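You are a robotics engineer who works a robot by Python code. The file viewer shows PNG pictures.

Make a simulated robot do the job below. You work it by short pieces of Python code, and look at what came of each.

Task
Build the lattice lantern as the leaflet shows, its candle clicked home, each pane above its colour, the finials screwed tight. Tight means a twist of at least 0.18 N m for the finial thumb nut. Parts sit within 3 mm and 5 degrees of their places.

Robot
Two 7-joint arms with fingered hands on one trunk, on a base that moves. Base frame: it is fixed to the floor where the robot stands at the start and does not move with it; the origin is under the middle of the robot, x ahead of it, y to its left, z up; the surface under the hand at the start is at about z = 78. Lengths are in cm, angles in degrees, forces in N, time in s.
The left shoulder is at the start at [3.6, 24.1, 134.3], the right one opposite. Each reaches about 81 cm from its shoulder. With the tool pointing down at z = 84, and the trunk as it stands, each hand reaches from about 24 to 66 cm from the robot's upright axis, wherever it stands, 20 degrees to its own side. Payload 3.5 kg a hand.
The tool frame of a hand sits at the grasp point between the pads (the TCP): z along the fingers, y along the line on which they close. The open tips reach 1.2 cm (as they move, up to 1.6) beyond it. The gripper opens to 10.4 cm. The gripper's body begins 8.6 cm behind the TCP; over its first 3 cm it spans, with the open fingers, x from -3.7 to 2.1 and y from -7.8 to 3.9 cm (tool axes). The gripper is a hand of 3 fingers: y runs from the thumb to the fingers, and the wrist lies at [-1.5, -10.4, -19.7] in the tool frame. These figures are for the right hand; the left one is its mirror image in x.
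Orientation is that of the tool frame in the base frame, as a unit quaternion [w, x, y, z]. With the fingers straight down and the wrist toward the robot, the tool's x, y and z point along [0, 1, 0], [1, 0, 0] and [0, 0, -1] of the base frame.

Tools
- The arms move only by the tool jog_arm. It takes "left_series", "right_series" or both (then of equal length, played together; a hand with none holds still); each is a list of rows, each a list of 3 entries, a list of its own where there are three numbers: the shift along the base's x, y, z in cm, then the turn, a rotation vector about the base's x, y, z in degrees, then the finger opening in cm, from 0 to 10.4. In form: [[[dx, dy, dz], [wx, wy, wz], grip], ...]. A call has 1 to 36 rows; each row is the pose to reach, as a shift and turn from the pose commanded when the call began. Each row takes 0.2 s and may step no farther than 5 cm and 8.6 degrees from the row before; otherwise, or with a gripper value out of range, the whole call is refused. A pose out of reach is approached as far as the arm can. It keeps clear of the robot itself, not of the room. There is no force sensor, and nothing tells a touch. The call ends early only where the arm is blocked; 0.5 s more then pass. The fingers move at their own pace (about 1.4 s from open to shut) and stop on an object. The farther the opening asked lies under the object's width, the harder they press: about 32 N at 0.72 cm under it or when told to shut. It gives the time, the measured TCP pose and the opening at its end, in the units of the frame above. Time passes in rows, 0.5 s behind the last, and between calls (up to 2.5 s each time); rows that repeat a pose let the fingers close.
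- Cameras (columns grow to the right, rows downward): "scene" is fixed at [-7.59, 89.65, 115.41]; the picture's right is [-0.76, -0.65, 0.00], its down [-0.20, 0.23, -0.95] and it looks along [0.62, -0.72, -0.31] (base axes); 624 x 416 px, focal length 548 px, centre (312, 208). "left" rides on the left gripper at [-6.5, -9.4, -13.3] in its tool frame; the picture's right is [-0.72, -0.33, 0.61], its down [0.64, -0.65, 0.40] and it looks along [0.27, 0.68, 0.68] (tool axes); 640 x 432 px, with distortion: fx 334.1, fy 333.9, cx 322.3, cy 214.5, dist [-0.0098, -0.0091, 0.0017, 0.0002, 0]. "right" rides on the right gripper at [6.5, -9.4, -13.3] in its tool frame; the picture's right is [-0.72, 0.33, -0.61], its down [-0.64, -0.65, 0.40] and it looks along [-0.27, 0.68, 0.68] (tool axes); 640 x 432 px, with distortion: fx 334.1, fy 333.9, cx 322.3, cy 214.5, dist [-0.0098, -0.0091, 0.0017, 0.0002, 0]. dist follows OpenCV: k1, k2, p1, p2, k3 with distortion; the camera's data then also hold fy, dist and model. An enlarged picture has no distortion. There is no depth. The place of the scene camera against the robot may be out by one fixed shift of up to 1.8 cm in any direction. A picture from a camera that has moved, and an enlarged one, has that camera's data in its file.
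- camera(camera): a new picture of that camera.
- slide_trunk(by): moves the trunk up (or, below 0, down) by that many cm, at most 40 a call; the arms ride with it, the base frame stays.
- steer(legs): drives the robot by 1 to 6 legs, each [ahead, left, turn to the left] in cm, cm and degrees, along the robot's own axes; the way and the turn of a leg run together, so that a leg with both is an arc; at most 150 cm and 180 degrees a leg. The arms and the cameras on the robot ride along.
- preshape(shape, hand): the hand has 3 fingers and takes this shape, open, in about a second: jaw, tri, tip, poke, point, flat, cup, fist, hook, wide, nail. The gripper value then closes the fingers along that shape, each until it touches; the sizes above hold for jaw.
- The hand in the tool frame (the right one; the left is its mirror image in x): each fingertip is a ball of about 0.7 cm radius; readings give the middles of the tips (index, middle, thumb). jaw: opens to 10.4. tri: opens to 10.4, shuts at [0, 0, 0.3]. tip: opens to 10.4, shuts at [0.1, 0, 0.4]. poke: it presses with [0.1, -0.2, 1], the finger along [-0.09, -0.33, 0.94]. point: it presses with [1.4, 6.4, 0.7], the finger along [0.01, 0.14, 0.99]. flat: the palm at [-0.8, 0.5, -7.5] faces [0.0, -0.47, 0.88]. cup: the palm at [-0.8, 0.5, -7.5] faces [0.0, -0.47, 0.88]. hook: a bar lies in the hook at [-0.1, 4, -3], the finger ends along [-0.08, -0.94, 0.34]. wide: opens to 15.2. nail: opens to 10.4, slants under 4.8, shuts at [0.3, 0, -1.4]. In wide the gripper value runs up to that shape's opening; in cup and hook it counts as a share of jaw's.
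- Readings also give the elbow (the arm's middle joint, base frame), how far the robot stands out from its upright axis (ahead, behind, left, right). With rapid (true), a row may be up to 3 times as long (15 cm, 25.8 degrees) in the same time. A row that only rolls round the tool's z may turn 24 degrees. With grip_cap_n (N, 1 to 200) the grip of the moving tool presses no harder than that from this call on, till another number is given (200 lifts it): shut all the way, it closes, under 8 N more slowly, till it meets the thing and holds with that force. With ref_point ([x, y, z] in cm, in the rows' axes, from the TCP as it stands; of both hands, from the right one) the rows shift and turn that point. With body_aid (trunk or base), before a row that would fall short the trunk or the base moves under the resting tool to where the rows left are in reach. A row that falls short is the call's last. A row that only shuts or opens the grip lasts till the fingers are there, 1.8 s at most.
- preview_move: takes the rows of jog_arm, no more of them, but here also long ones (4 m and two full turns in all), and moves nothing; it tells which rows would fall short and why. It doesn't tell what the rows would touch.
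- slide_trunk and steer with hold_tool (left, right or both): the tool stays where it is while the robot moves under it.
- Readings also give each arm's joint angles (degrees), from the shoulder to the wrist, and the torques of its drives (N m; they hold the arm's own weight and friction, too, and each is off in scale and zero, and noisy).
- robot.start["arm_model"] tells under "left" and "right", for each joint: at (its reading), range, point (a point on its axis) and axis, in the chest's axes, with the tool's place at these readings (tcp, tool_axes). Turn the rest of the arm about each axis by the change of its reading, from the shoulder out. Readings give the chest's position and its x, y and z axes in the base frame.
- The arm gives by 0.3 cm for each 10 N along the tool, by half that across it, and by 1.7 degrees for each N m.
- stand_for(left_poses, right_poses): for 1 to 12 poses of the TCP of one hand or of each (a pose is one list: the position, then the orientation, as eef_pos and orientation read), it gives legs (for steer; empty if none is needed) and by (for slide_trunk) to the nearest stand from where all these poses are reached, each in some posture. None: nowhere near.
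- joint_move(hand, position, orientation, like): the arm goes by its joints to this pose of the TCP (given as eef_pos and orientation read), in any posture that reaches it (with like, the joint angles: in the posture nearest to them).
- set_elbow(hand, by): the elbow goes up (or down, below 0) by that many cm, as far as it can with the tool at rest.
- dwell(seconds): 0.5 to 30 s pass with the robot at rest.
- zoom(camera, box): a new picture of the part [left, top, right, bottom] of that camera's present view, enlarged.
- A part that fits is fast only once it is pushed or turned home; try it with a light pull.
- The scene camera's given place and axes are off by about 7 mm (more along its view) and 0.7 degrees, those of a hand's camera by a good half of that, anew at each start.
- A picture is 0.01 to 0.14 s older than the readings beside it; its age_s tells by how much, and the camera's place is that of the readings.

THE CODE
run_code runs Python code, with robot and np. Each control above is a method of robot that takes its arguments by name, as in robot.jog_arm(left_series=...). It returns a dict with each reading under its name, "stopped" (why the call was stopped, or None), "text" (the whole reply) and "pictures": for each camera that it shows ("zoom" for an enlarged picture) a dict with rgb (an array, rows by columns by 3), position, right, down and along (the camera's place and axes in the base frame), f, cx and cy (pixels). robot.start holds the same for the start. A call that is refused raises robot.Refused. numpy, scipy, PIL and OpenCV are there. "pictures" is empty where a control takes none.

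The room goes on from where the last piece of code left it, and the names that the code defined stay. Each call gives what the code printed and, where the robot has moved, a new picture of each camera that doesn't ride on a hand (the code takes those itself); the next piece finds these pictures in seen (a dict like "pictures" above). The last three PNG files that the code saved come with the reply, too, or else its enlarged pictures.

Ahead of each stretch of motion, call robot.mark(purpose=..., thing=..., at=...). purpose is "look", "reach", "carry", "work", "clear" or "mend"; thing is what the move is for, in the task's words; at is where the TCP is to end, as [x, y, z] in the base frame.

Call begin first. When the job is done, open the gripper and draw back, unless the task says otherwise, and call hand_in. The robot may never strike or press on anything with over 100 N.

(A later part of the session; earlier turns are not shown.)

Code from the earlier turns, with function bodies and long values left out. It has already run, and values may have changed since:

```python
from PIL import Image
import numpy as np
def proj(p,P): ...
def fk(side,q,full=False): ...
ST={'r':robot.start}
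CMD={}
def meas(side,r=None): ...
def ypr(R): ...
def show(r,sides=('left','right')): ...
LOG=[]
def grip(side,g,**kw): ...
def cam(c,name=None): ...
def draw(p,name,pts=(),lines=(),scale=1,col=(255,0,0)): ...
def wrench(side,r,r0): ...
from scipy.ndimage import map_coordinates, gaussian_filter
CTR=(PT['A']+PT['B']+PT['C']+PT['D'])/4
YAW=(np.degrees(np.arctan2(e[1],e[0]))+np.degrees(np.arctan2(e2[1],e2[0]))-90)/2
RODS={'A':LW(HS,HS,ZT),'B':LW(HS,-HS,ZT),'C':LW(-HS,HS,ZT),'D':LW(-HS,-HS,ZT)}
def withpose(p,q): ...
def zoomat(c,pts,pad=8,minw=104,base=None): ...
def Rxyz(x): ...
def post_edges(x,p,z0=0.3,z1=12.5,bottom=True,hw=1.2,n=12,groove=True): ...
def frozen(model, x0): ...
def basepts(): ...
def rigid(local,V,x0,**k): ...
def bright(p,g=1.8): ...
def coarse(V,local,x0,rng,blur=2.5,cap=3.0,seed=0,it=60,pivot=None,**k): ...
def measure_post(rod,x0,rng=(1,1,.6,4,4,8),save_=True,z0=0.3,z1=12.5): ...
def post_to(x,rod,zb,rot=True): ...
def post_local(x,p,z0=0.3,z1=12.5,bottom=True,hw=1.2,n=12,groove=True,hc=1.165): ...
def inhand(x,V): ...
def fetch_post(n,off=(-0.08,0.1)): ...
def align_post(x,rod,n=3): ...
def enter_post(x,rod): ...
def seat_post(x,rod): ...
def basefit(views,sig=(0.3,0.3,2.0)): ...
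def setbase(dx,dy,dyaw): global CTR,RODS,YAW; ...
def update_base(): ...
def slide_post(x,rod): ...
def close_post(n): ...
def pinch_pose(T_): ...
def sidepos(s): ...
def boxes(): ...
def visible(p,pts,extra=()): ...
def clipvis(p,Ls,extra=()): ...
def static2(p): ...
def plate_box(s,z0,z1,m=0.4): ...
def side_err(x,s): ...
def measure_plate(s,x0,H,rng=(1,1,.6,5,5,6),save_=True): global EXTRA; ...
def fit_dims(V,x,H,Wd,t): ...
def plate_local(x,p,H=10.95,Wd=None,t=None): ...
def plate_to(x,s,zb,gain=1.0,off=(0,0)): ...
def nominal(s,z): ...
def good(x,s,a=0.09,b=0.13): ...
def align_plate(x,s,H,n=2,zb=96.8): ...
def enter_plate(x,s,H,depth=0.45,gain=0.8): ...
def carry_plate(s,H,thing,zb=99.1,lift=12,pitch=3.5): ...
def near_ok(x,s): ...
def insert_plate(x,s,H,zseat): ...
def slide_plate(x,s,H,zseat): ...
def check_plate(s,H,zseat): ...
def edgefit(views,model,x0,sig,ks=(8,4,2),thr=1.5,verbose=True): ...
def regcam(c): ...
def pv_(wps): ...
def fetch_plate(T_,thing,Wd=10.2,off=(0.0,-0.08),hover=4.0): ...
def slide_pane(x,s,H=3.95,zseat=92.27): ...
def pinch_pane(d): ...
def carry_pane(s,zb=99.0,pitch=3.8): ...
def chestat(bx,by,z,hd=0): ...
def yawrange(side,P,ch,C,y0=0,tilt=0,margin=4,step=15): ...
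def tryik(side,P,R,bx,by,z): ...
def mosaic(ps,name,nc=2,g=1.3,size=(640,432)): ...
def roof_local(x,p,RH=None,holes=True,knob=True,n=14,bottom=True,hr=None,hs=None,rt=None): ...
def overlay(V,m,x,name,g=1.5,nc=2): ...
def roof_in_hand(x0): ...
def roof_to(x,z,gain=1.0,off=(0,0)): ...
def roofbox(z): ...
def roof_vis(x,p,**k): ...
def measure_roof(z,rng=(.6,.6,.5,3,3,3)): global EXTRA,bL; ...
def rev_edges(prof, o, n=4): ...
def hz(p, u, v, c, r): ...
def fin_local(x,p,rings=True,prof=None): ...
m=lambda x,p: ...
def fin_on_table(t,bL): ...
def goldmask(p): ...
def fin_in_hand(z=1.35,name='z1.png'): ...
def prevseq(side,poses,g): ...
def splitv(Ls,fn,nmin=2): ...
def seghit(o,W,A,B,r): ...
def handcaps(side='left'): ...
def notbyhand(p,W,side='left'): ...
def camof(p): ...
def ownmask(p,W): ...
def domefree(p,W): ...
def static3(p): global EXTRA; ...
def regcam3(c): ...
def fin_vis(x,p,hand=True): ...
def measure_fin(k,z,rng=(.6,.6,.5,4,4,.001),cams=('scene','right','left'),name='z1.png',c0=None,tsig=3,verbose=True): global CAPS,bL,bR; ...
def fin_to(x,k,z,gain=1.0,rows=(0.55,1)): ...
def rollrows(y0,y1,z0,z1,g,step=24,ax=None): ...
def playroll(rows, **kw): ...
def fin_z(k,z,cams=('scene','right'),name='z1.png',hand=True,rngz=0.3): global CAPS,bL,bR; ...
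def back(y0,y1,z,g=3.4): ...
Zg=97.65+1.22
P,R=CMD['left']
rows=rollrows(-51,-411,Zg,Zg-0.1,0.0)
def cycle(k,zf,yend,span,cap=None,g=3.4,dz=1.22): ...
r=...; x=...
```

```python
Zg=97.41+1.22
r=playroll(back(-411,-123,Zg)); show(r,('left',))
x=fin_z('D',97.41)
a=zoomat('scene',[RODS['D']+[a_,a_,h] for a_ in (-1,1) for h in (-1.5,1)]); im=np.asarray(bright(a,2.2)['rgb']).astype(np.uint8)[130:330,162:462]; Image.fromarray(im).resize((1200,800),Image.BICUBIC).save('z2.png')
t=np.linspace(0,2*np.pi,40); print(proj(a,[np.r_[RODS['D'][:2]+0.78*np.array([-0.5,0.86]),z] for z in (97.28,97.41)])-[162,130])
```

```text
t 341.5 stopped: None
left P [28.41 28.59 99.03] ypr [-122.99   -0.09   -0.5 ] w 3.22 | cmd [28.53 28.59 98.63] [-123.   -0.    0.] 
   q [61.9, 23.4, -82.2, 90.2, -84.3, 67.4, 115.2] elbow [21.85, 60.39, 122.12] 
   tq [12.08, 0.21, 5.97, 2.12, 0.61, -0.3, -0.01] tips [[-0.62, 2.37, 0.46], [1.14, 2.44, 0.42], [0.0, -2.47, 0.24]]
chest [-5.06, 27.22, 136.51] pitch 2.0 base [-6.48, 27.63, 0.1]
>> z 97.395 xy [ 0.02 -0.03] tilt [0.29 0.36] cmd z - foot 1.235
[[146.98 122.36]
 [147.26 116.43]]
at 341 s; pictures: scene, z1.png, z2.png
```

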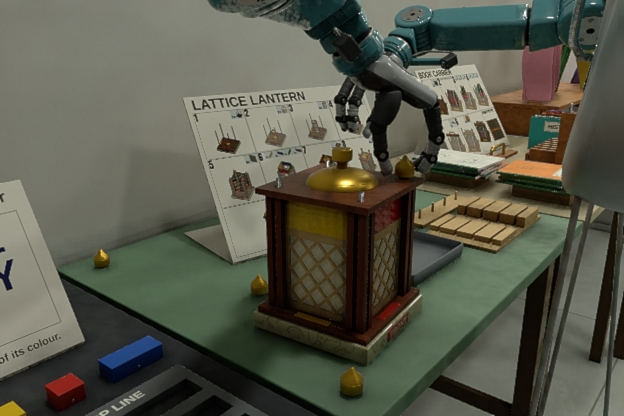

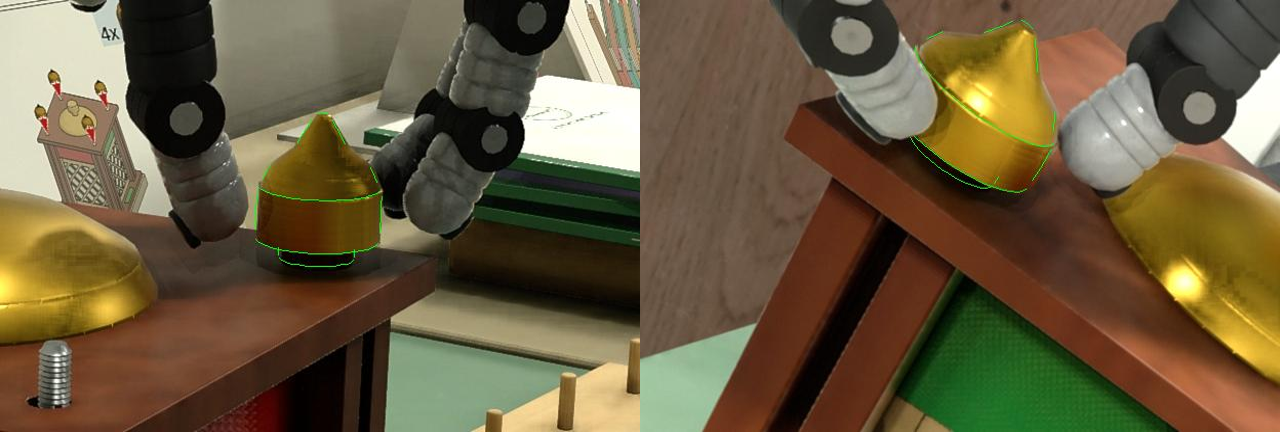

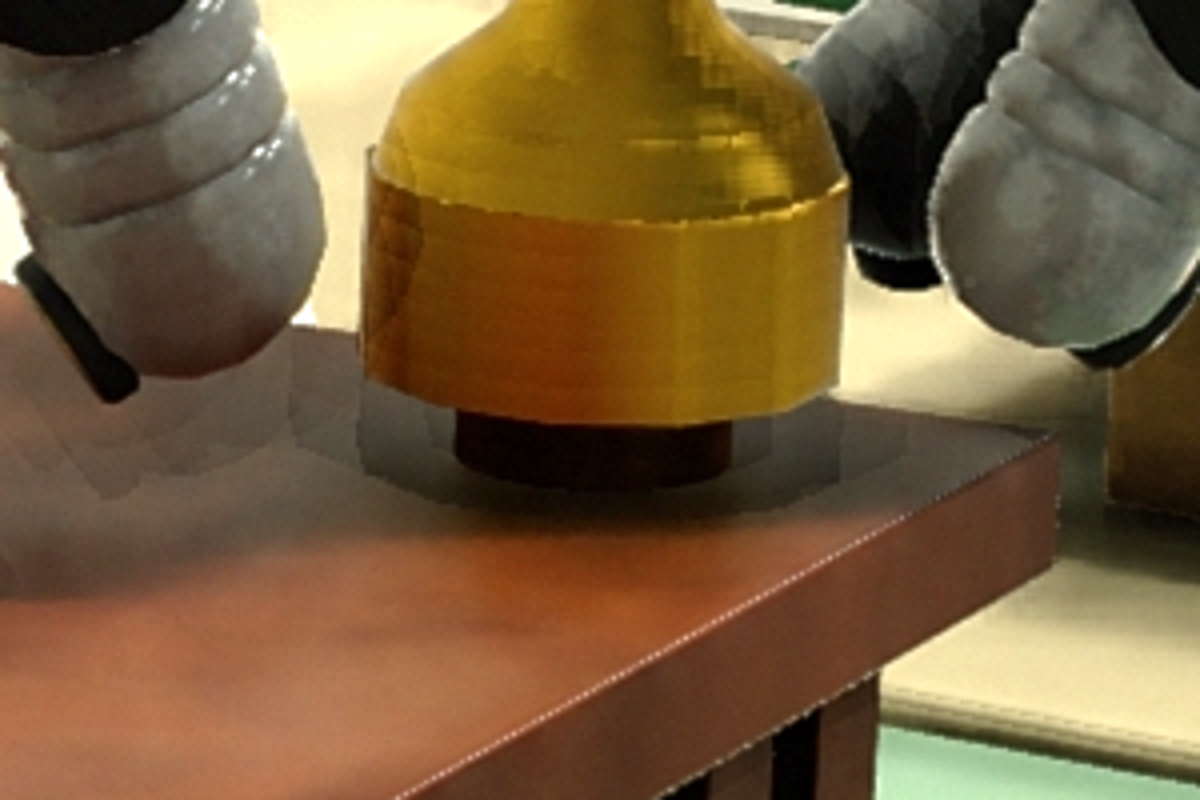

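```python
import io,contextlib
def facets(name=None,z=1.42):
    P,R=meas('left'); b=cam('left'); p=zoomat('left',[P+[a,b_,h] for a in (-1.5,1.5) for b_ in (-1.5,1.5) for h in (-1.4,1.4)],base=b); x0=np.r_[P+R.apply([0.1,0.1,z]),0,0,0]
    with contextlib.redirect_stdout(io.StringIO()):
        x=coarse([p],fin_local,x0,(.5,.5,.001,.001,.001,.001),blur=2.0,it=20); m=rigid(fin_local,[p],x); x=edgefit([p],m,x,[.5,.5,.001,.01,.01,.001],ks=(4,2),thr=1.0)
    im=gaussian_filter(np.sqrt(np.asarray(p['rgb']).astype(float)+4),(1.0,1.0,0)); yaw=ypr(R)[0]; o=np.asarray(p['position'])-x[:3]; a0=np.degrees(np.arctan2(o[1],o[0]))
    A=a0+np.arange(-8,80,1.0); rs=np.arange(1.12,1.45,0.005); out=[]; lines=[]
    def poly(a,ph): return 1.0/np.cos(np.radians((a-ph)%30-15))*np.cos(np.radians(15))
    S=[]
    for zz in (0.39,1.5):
        W=x[:3]+np.stack([np.outer(np.cos(np.radians(A)),rs),np.outer(np.sin(np.radians(A)),rs),np.full((len(A),len(rs)),zz)],-1); uv=proj(p,W.reshape(-1,3)).reshape(len(A),-1,2)
        pr=np.stack([map_coordinates(im[...,c],[uv[...,1],uv[...,0]],order=1) for c in range(3)],-1); g=np.linalg.norm(np.gradient(pr,axis=1),axis=-1); g=g/(g.max(1,keepdims=True)+0.02); S.append(g)
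    best=[]; ca=np.cos(np.radians(A-A.mean())); sa=np.sin(np.radians(A-A.mean())); G=np.array(np.meshgrid(np.arange(1.24,1.37,0.006),np.arange(-0.06,0.061,0.008),np.arange(-0.12,0.121,0.03))).reshape(3,-1).T
    for ph in np.arange(0,30,1.0):
        rr=(G[:,:1]+G[:,1:2]*sa+G[:,2:3]*(ca-1))*poly(A,ph+yaw); j=np.clip(np.round((rr-rs[0])/0.005).astype(int),0,len(rs)-1)
        best.append([g[np.arange(len(A)),j].mean(1).max() for g in S])
    best=np.array(best); tot=best[:,0]+0.5*best[:,1]; ph=float(np.argmax(tot))
    if name:
        draw(bright(p,1.6),name,lines=[x[:3]+np.array([[1.3*np.cos(np.radians(a)),1.3*np.sin(np.radians(a)),zz] for zz in (0.45,0.8)]) for a in ph+yaw+30*np.arange(12) if abs((a-a0-30+180)%360-180)<60],col=(0,255,0),scale=2)
    print('facet phase in hand',ph,'each',best.argmax(0),'contrast',round(tot.max()-tot.min(),2),'centre in tool',R.inv().apply(x[:3]-P)); return ph,p
ph_open,_=facets('z2.png')
r=grip('left',0.0,grip_cap_n=6,quiet=True); print(r['time'],r['left_width'],r['left_fingertips'],r['left_joint torques'])
ph0,p0=facets('z1.png')
```

```text
facet phase in hand 23.0 each [23 21] contrast 0.4 centre in tool [0.22 0.05 1.42]
342.6 1.83 [[-0.58, 1.47, 0.39], [1.13, 1.51, 0.44], [0.02, -1.97, 0.29]] [12.88, 0.29, 5.94, 1.52, 0.36, -0.16, 0.0]
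facet phase in hand 23.0 each [23 16] contrast 0.38 centre in tool [ 0.29 -0.18  1.42]
at 343 s; pictures: scene, z2.png, z1.png
```

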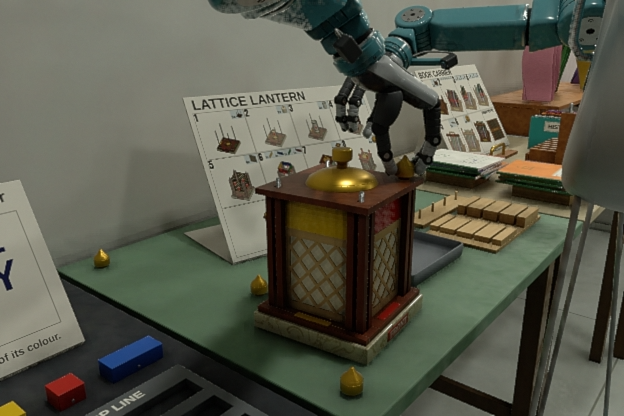

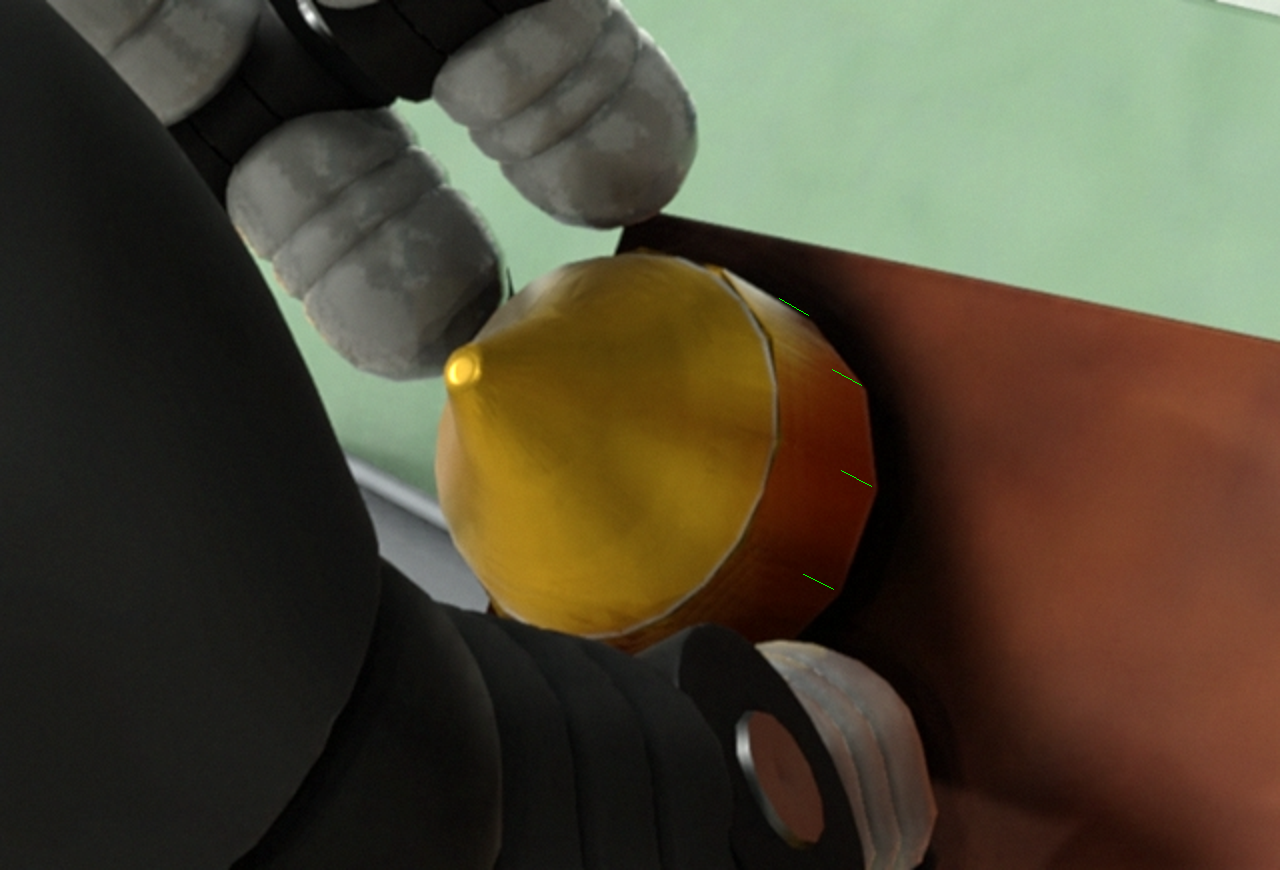

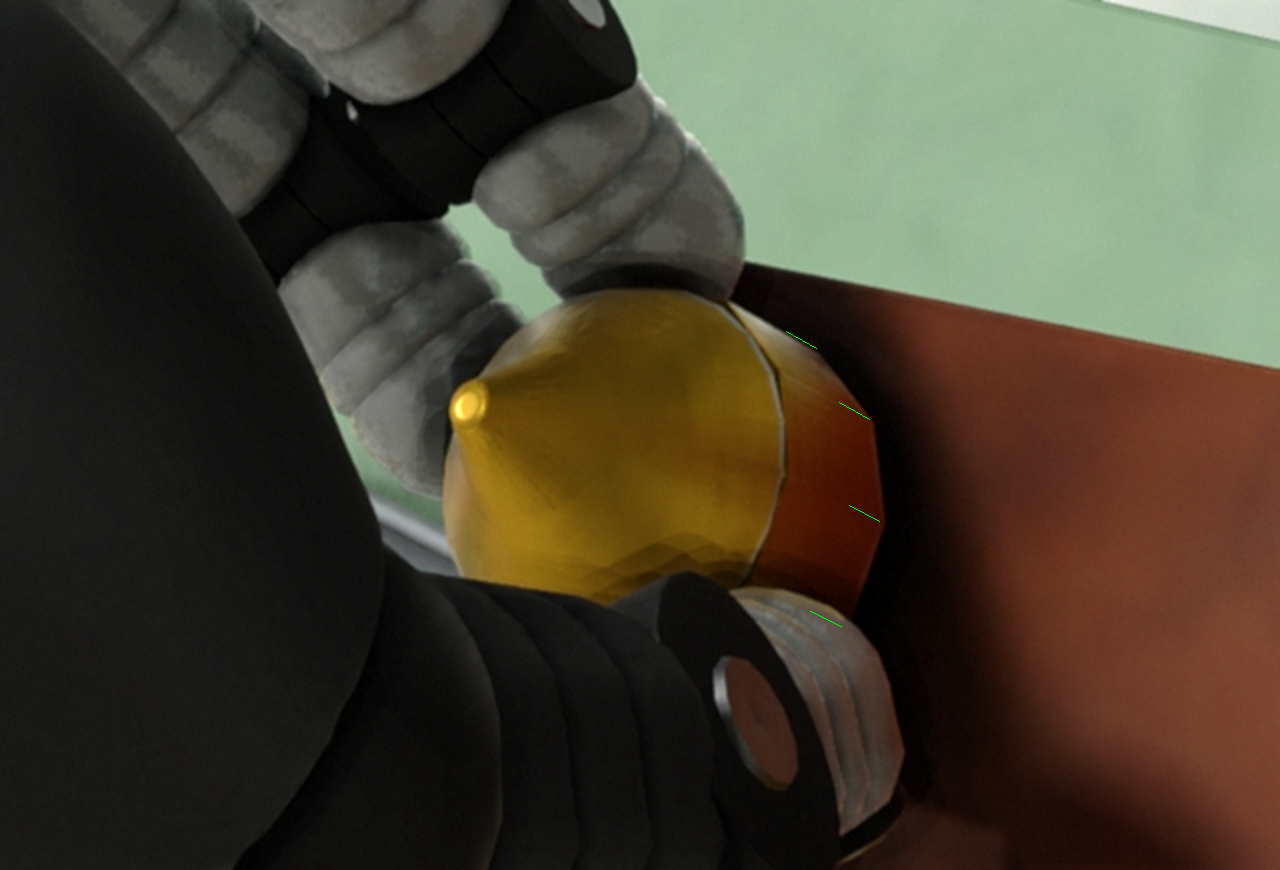

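```python
YW=-123
def turn(d,step=24,feed=True,**kw):
    global YW
    z=CMD['left'][0][2]; r=playroll(rollrows(YW,YW-d,z,z-(0.1*d/360 if feed else 0),0.0,step=step),**kw); YW-=d
    print('yaw',YW,'meas',ypr(meas('left')[1]),'tq',r['left_joint torques'],'w',r['left_width'],r['left_fingertips']); return r
def dph(a,b): return (a-b+15)%30-15
c0=(CTR.copy(),YAW)
for d in (144,72,72):
    r=turn(d); update_base(); ph,p=facets('z1.png'); 
    if abs(dph(ph,ph0))>3 or abs(YAW-c0[1])>0.3: break
x=fin_z('D',97.33,name='z2.png')
```

```text
yaw -267 meas [92.41 -0.   -0.11] tq [13.18, -0.43, 4.34, 0.19, -0.8, 0.56, 0.06] w 1.6 [[-0.75, 1.36, 0.52], [1.09, 1.32, 0.4], [0.02, -1.97, 0.29]]
fit [ 0.03 -0.02 -0.03] n [106, 99] med res 0.69 inl 0.79
facet phase in hand 27.0 each [27 27] contrast 0.44 centre in tool [ 0.03 -0.39  1.42]
>> z 97.336 xy [0.01 0.01] tilt [-0.1  -0.04] cmd z - foot 1.254
at 344 s; pictures: scene, z1.png, z2.png
```

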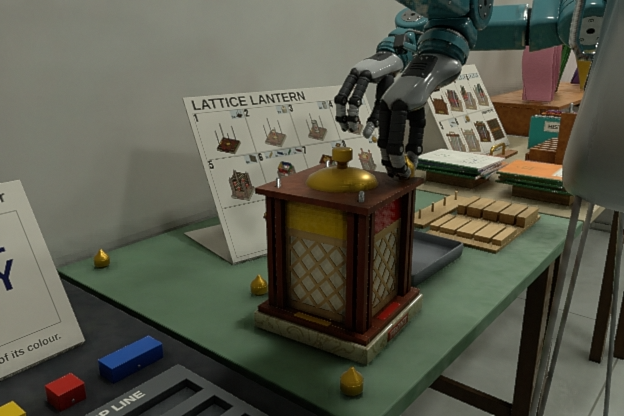

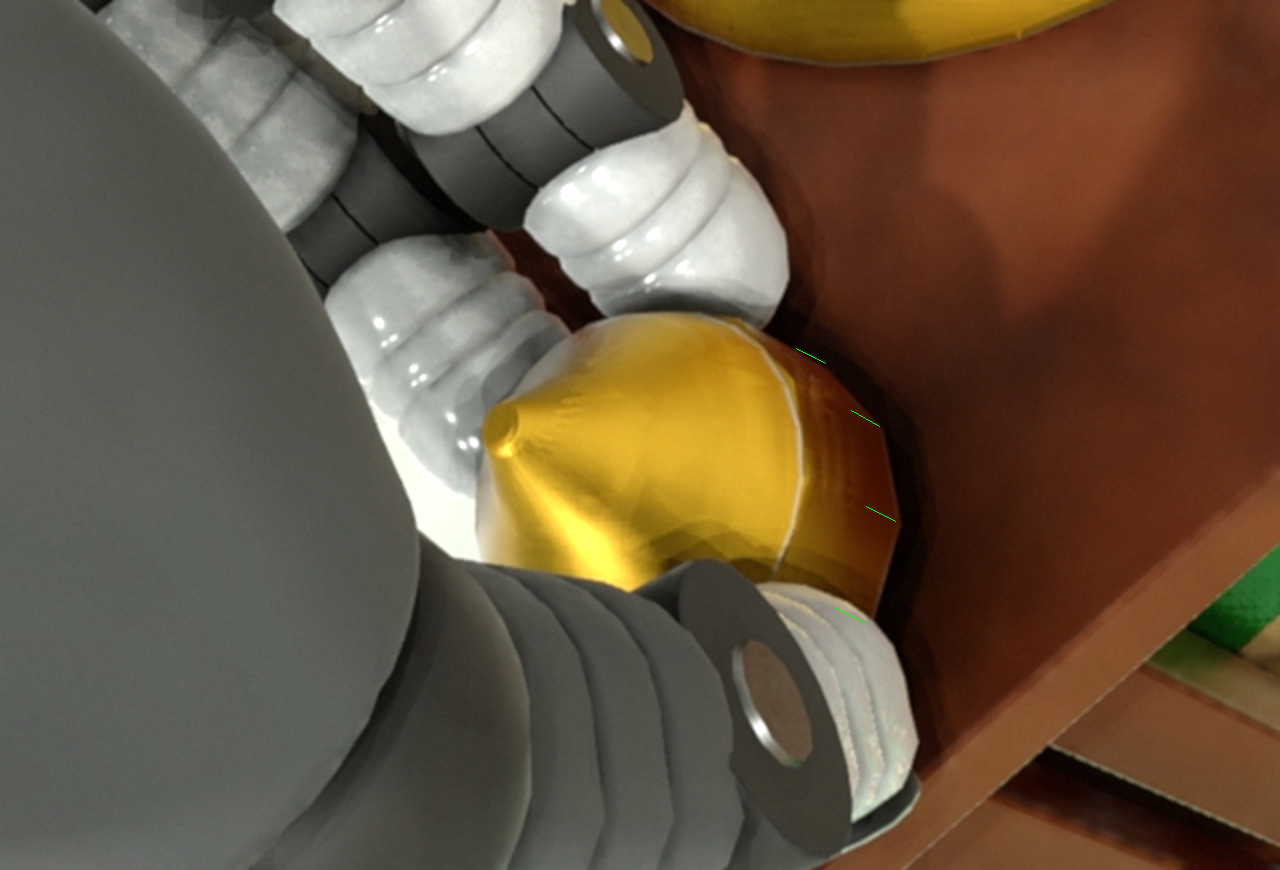

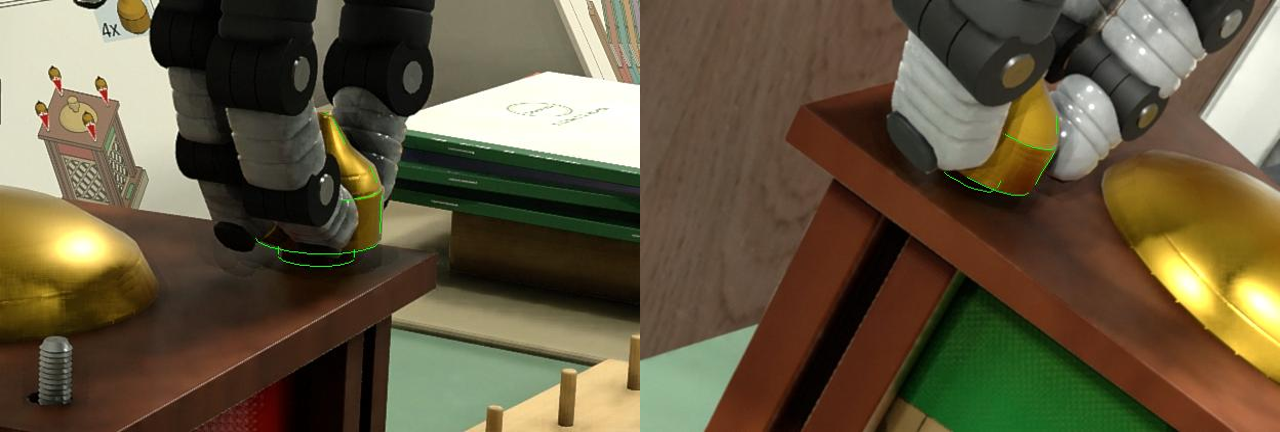

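```python
ph0=ph
for d in (45,45,45):
    r=turn(d); update_base(); ph,p=facets('z1.png'); print('slip',dph(ph,ph0))
    if abs(dph(ph,ph0))>4 or abs(YAW-c0[1])>0.3: break
    ph0=ph
x=fin_z('D',97.3,name='z2.png')
```

```text
yaw -312 meas [47.7   0.34 -0.24] tq [11.41, -0.65, 5.08, 1.3, 0.36, 0.72, -0.2] w 1.53 [[-0.53, 1.19, 0.45], [1.17, 1.4, 0.35], [-0.39, -1.86, 0.34]]
fit [ 0.03 -0.02  0.01] n [105, 101] med res 0.62 inl 0.74
facet phase in hand 29.0 each [29 23] contrast 0.29 centre in tool [ 0.13 -0.31  1.42]
slip 2.0
yaw -357 meas [ 2.43  0.4  -0.09] tq [11.69, 1.08, 2.83, 1.23, 0.4, 1.07, -0.36] w 1.54 [[-0.76, 1.26, 0.41], [1.17, 1.4, 0.35], [-0.58, -1.69, 0.25]]
fit [ 0.03 -0.02 -0.01] n [105, 100] med res 0.52 inl 0.76
facet phase in hand 14.0 each [14 12] contrast 0.24 centre in tool [ 0.19 -0.26  1.42]
slip -15.0
>> z 97.348 xy [ 0.03 -0.01] tilt [0.17 0.06] cmd z - foot 1.217
at 346 s; pictures: scene, z1.png, z2.png
```

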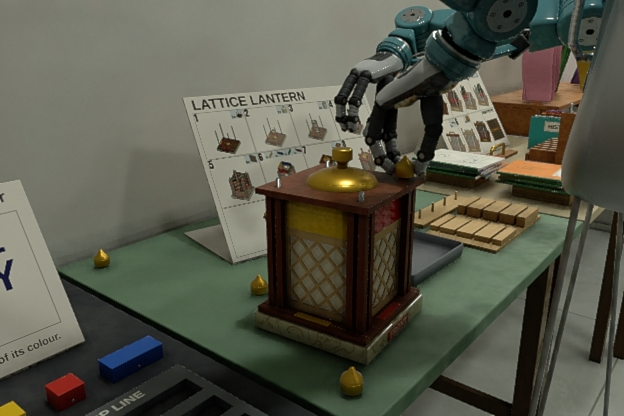

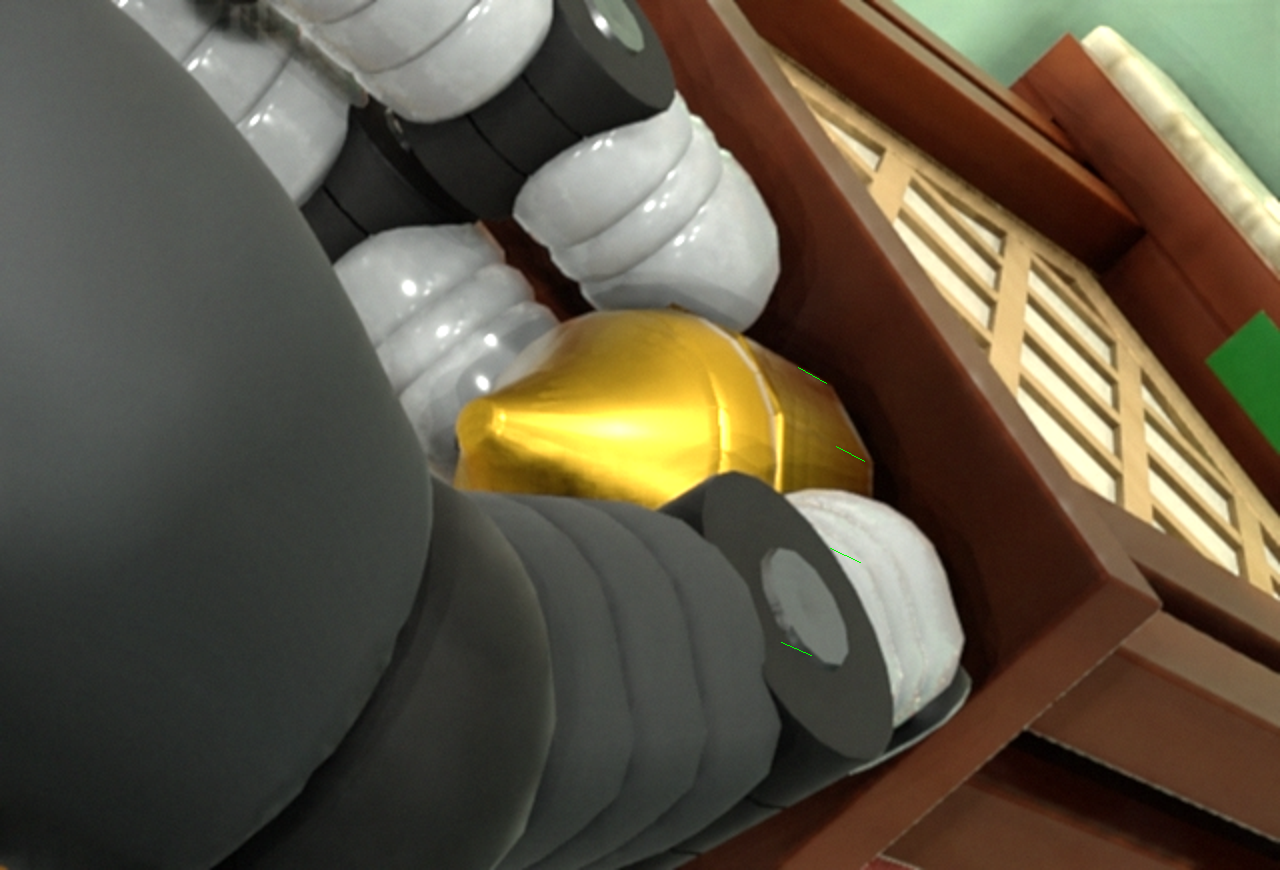

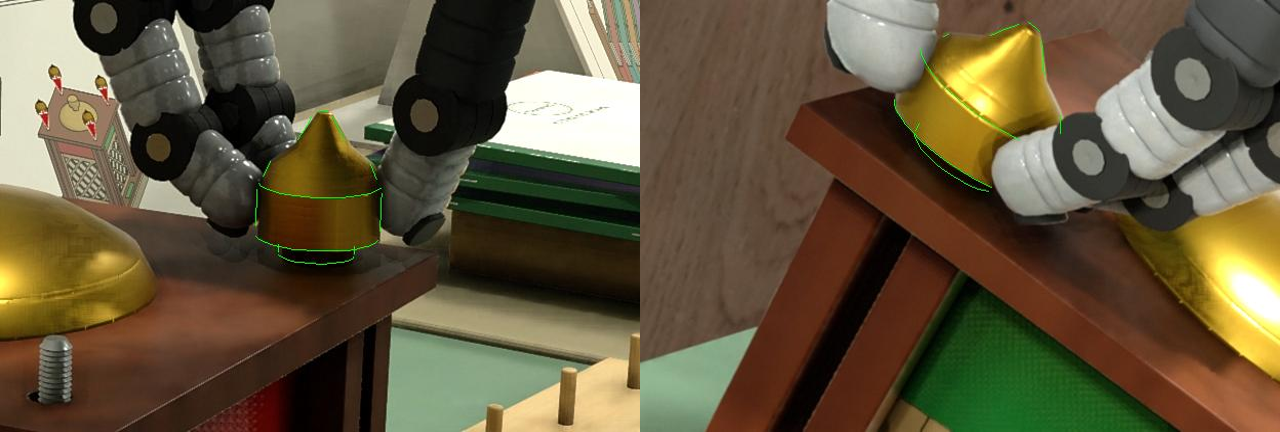

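```python
rl=ST['r']; r=grip('left',3.0,quiet=True); print('load at slip with 6 N',wrench('left',rl,r),np.array(rl['left_joint torques'])-r['left_joint torques'],r['left_fingertips']); ro=r
pho,_=facets(); print('world phase',(pho+YW)%30)
r=grip('left',0.0,grip_cap_n=20,quiet=True); print(r['left_width'],r['left_fingertips'],wrench('left',r,ro))
ph0,_=facets('z2.png')
r=turn(20,step=7,feed=False); update_base(); ph,p=facets('z1.png'); print('lag',dph(ph,ph0),'world phase',(ph+YW)%30)
```

```text
load at slip with 6 N (array([-1.5,  8.1,  2.1]), array([-0.15,  0.02, -0.61]), array([-2.5,  7.2,  2.6])) [ 0.34  1.66 -2.46  0.67  0.91  0.77 -0.41] [[-0.57, 2.18, 0.39], [1.03, 2.21, 0.37], [-0.13, -2.26, 0.25]]
facet phase in hand 15.0 each [15 14] contrast 0.51 centre in tool [-0.1  -0.05  1.42]
world phase 18.0
1.9 [[-0.6, 1.5, 0.33], [1.07, 1.32, 0.39], [0.03, -2.08, 0.11]] (array([-0.4,  0.7, -0.4]), array([-0.28, -0.02, -0.13]), array([-0.5,  0. , -0.3]))
facet phase in hand 15.0 each [16 14] contrast 0.52 centre in tool [-0.13 -0.13  1.42]
yaw -377 meas [-16.83  -0.     0.  ] tq [12.01, -0.81, 6.18, 1.9, -0.87, -0.51, 0.03] w 1.48 [[-0.75, 1.39, 0.35], [1.19, 1.18, 0.37], [-0.43, -1.61, 0.34]]
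fit [ 0.03 -0.02 -0.05] n [106, 97] med res 0.72 inl 0.76
facet phase in hand 3.0 each [3 1] contrast 0.41 centre in tool [-0.07  0.07  1.42]
lag -12.0 world phase 16.0
at 350 s; pictures: scene, z2.png, z1.png
```

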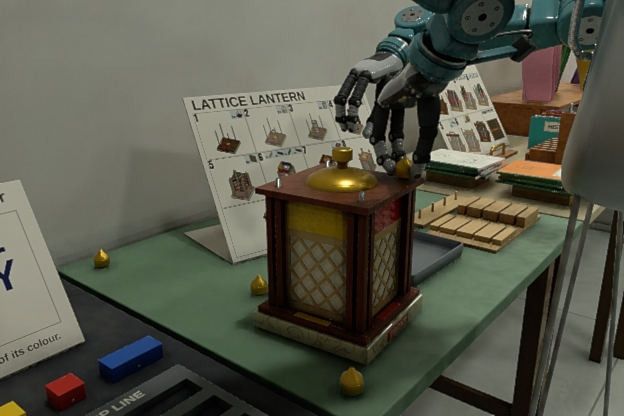

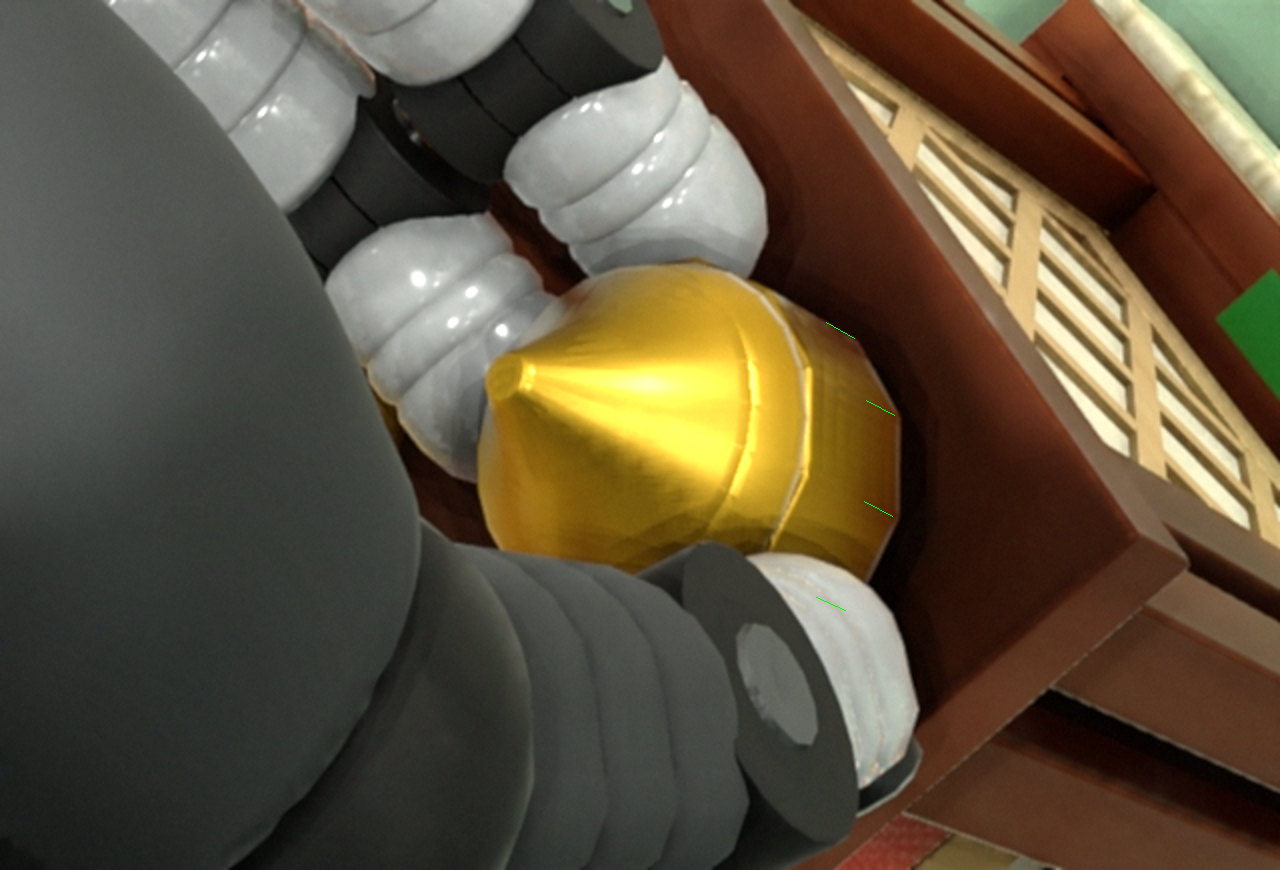

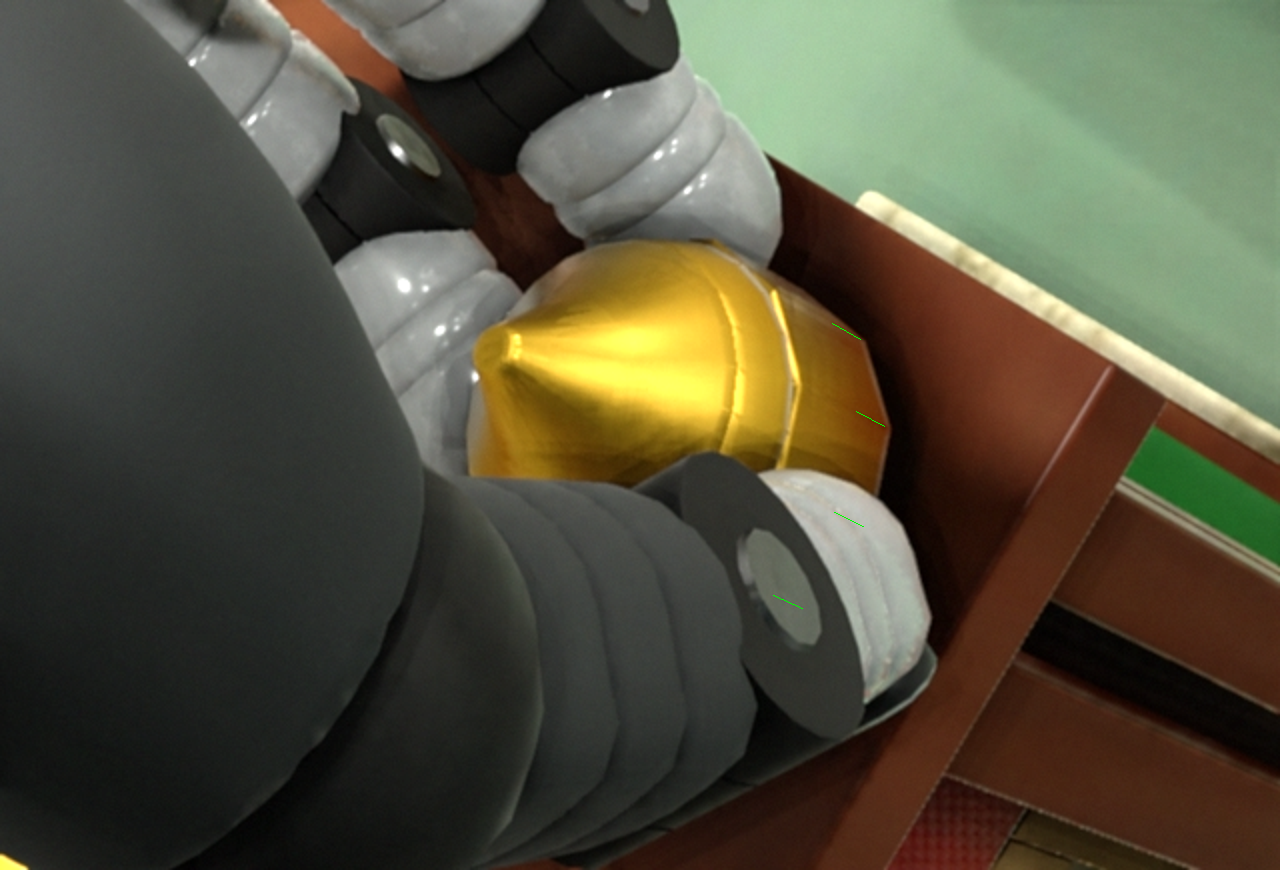

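```python
FREE=[q for q in LOG if q.get('time',0)>312 and abs(q['left_joint angles'][6]+102)<4 and abs(q['left_joint angles'][4]+154)<3]; print(len(FREE))
def twist_est(r,refs,sig=np.array([0.6,0.5,0.5,0.35,0.25,0.12,0.03])):
    q=r['left_joint angles']; P,Tm,pts,axs=fk('left',q,True); C=np.array(r['chest axes']).T; P=P+Tm@np.array([0.1,0,0.35])
    J=np.array([np.r_[C@np.cross(a,(P-p)/100),C@a] for p,a in zip(pts,axs)]); dt=np.array(r['left_joint torques'])-np.mean([f['left_joint torques'] for f in refs],0)
    pr=np.array([6,6,6,0.08,0.08,2.0]); A=J.T@np.diag(1/sig**2)@J+np.diag(1/pr**2); w=np.linalg.solve(A,J.T@(dt/sig**2)); sd=np.sqrt(np.diag(np.linalg.inv(A)))
    print('dt',dt.round(2),'F',w[:3].round(1),'twist (cw) %.2f +- %.2f'%(-w[5],sd[5])); return -w[5]
for d in (17,17):
    r=turn(d,step=9,feed=False); update_base(); ph,p=facets('z1.png'); print('world phase',(ph+YW)%30)
    if abs(YAW-c0[1])>0.3: break
if YW==-411: twist_est(r,FREE); print(r['left_joint angles'])
```

```text
4
yaw -394 meas [-33.79   0.1   -0.05] tq [12.91, -0.48, 6.24, 0.97, -0.86, -0.03, -0.13] w 1.49 [[-0.73, 1.47, 0.34], [1.19, 1.1, 0.32], [-0.36, -1.68, 0.26]]
fit [ 0.02 -0.02 -0.07] n [106, 98] med res 0.55 inl 0.78
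facet phase in hand 6.0 each [6 5] contrast 0.41 centre in tool [0.05 0.19 1.42]
world phase 2.0
yaw -411 meas [-50.48  -0.15  -0.07] tq [12.73, -0.34, 6.8, 1.02, -0.95, -0.46, -0.18] w 1.45 [[-0.73, 1.47, 0.34], [1.19, 1.1, 0.32], [-0.22, -1.73, 0.28]]
fit [ 0.02 -0.02 -0.06] n [106, 98] med res 0.67 inl 0.8
facet phase in hand 10.0 each [ 9 12] contrast 0.42 centre in tool [-0.09  0.    1.42]
world phase 19.0
dt [ 0.33 -1.86  1.79  1.45 -0.35 -1.06 -0.03] F [-1.2 -3.8  2.5] twist (cw) 0.25 +- 0.06
[87.3, 24.8, -122.6, 118.9, -153.4, 44.8, -104.5]
at 352 s; pictures: scene, z1.png
```

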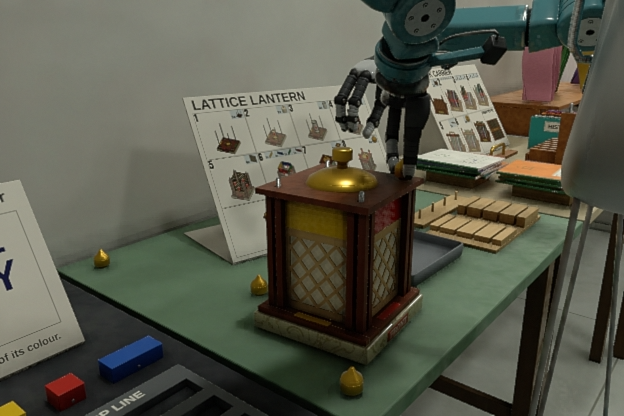

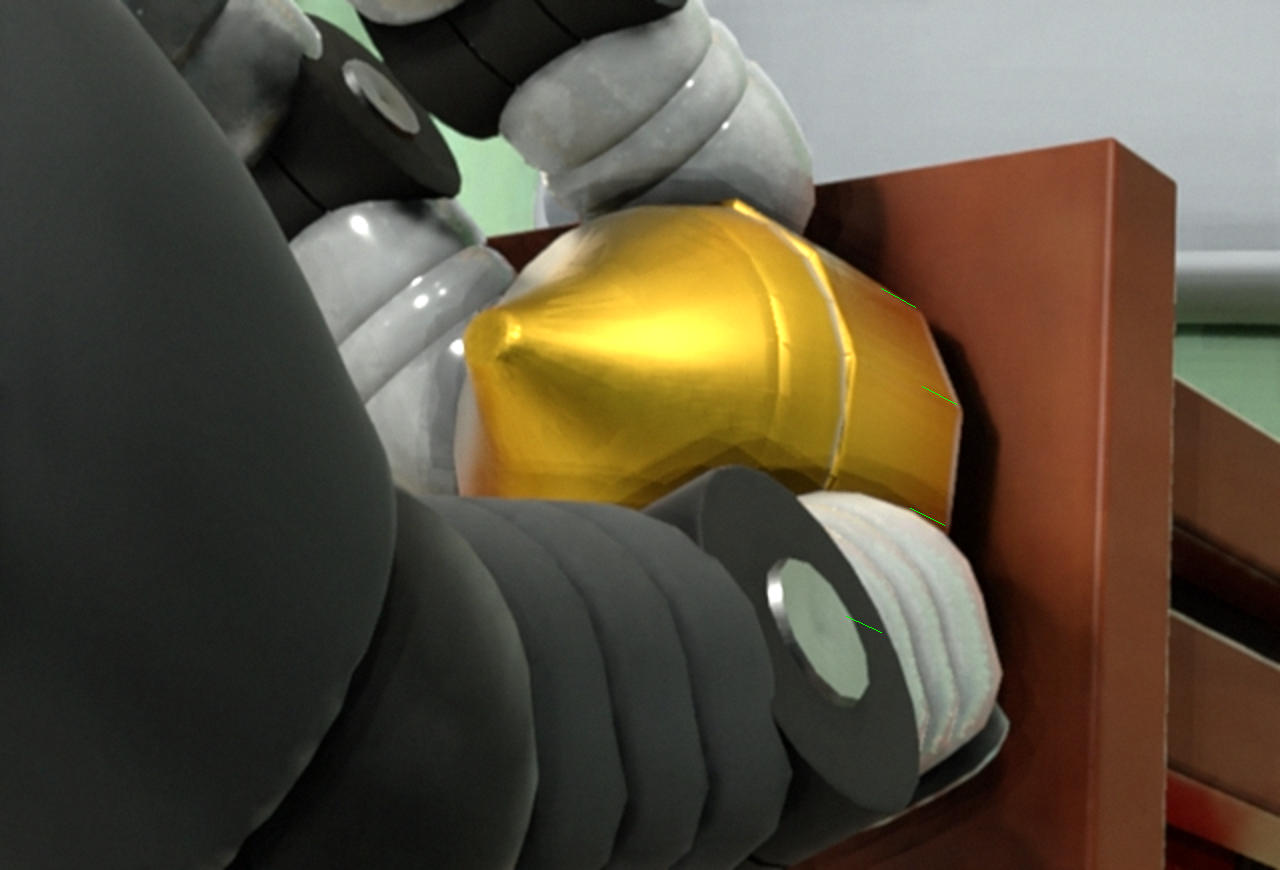

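```python
P,R=CMD['left']; Zg=97.33+1.18
rl=ST['r']
b=rollrows(-411,-339,Zg,Zg,3.2); r=playroll([(P,R,3.2)]+b+[(b[-1][0],b[-1][1],0.0)],grip_cap_n=30); YW=-339
print(r['left_width'],r['left_fingertips']); ph0,_=facets(); print('world phase',(ph0+YW)%30); tot=0
for d in (18,12,12,15,15):
    r=turn(d,step=9,feed=False); update_base(); ph,p=facets('z1.png'); lag=(ph-ph0+5)%30-5; tot+=d-lag; print('   lag',lag,'finial turned',d-lag,'total',tot); ph0=ph
    if abs(YAW-c0[1])>0.3 or (d<18 and d-lag<3 and YW<-380): break
if YW==-411: twist_est(r,FREE)
```

```text
1.89 [[-0.63, 1.78, 0.48], [1.06, 1.31, 0.61], [0.03, -2.09, 0.29]]
facet phase in hand 28.0 each [28 28] contrast 0.52 centre in tool [-0.07 -0.2   1.42]
world phase 19.0
yaw -357 meas [ 2.92 -0.17 -0.32] tq [11.38, -2.36, 6.61, 2.3, -0.88, -0.91, 0.08] w 1.54 [[-0.37, 1.51, 0.47], [1.19, 1.07, 0.27], [-0.35, -1.71, 0.3]]
fit [ 0.03 -0.02 -0.07] n [105, 100] med res 0.57 inl 0.82
facet phase in hand 17.0 each [17 15] contrast 0.39 centre in tool [-0.09 -0.08  1.42]
   lag 19.0 finial turned -1.0 total -1.0
yaw -369 meas [-8.44 -0.16 -0.01] tq [12.74, -1.38, 6.87, 2.03, -1.34, -0.73, -0.06] w 1.43 [[-0.43, 1.47, 0.43], [1.18, 1.0, 0.29], [-0.68, -1.62, 0.25]]
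fit [ 0.03 -0.02 -0.03] n [106, 96] med res 0.52 inl 0.78
facet phase in hand 25.0 each [25 24] contrast 0.34 centre in tool [-0.28  0.18  1.42]
   lag 8.0 finial turned 4.0 total 3.0
yaw -381 meas [-20.2   -0.12   0.23] tq [11.68, -1.62, 6.31, 2.06, -0.99, -1.14, -0.09] w 1.4 [[-0.6, 1.38, 0.4], [1.18, 1.0, 0.29], [-0.68, -1.62, 0.25]]
fit [ 0.03 -0.02 -0.06] n [106, 96] med res 0.68 inl 0.79
facet phase in hand 27.0 each [28 26] contrast 0.32 centre in tool [-0.25  0.19  1.42]
   lag 2.0 finial turned 10.0 total 13.0
yaw -396 meas [-35.13  -0.1    0.05] tq [12.28, -1.42, 6.7, 2.45, -0.92, -1.24, -0.21] w 1.38 [[-0.89, 1.39, 0.36], [1.18, 1.0, 0.29], [-0.68, -1.62, 0.25]]
fit [ 0.02 -0.01 -0.05] n [106, 96] med res 0.58 inl 0.78
facet phase in hand 2.0 each [2 0] contrast 0.38 centre in tool [-0.3   0.02  1.42]
   lag 5.0 finial turned 10.0 total 23.0
yaw -411 meas [-49.76   0.15   0.07] tq [11.58, -2.24, 6.84, 3.11, -0.52, -2.02, -0.22] w 1.31 [[-0.96, 1.47, 0.41], [1.19, 0.92, 0.29], [-0.72, -1.49, 0.27]]
fit [ 0.02 -0.02 -0.06] n [106, 101] med res 0.66 inl 0.77
facet phase in hand 7.0 each [7 6] contrast 0.35 centre in tool [-0.33  0.21  1.42]
   lag 5.0 finial turned 10.0 total 33.0
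dt [-0.82 -3.76  1.83  3.54  0.08 -2.62 -0.07] F [-5.  -7.6  1.7] twist (cw) 0.59 +- 0.06
at 359 s; pictures: scene, z1.png
```

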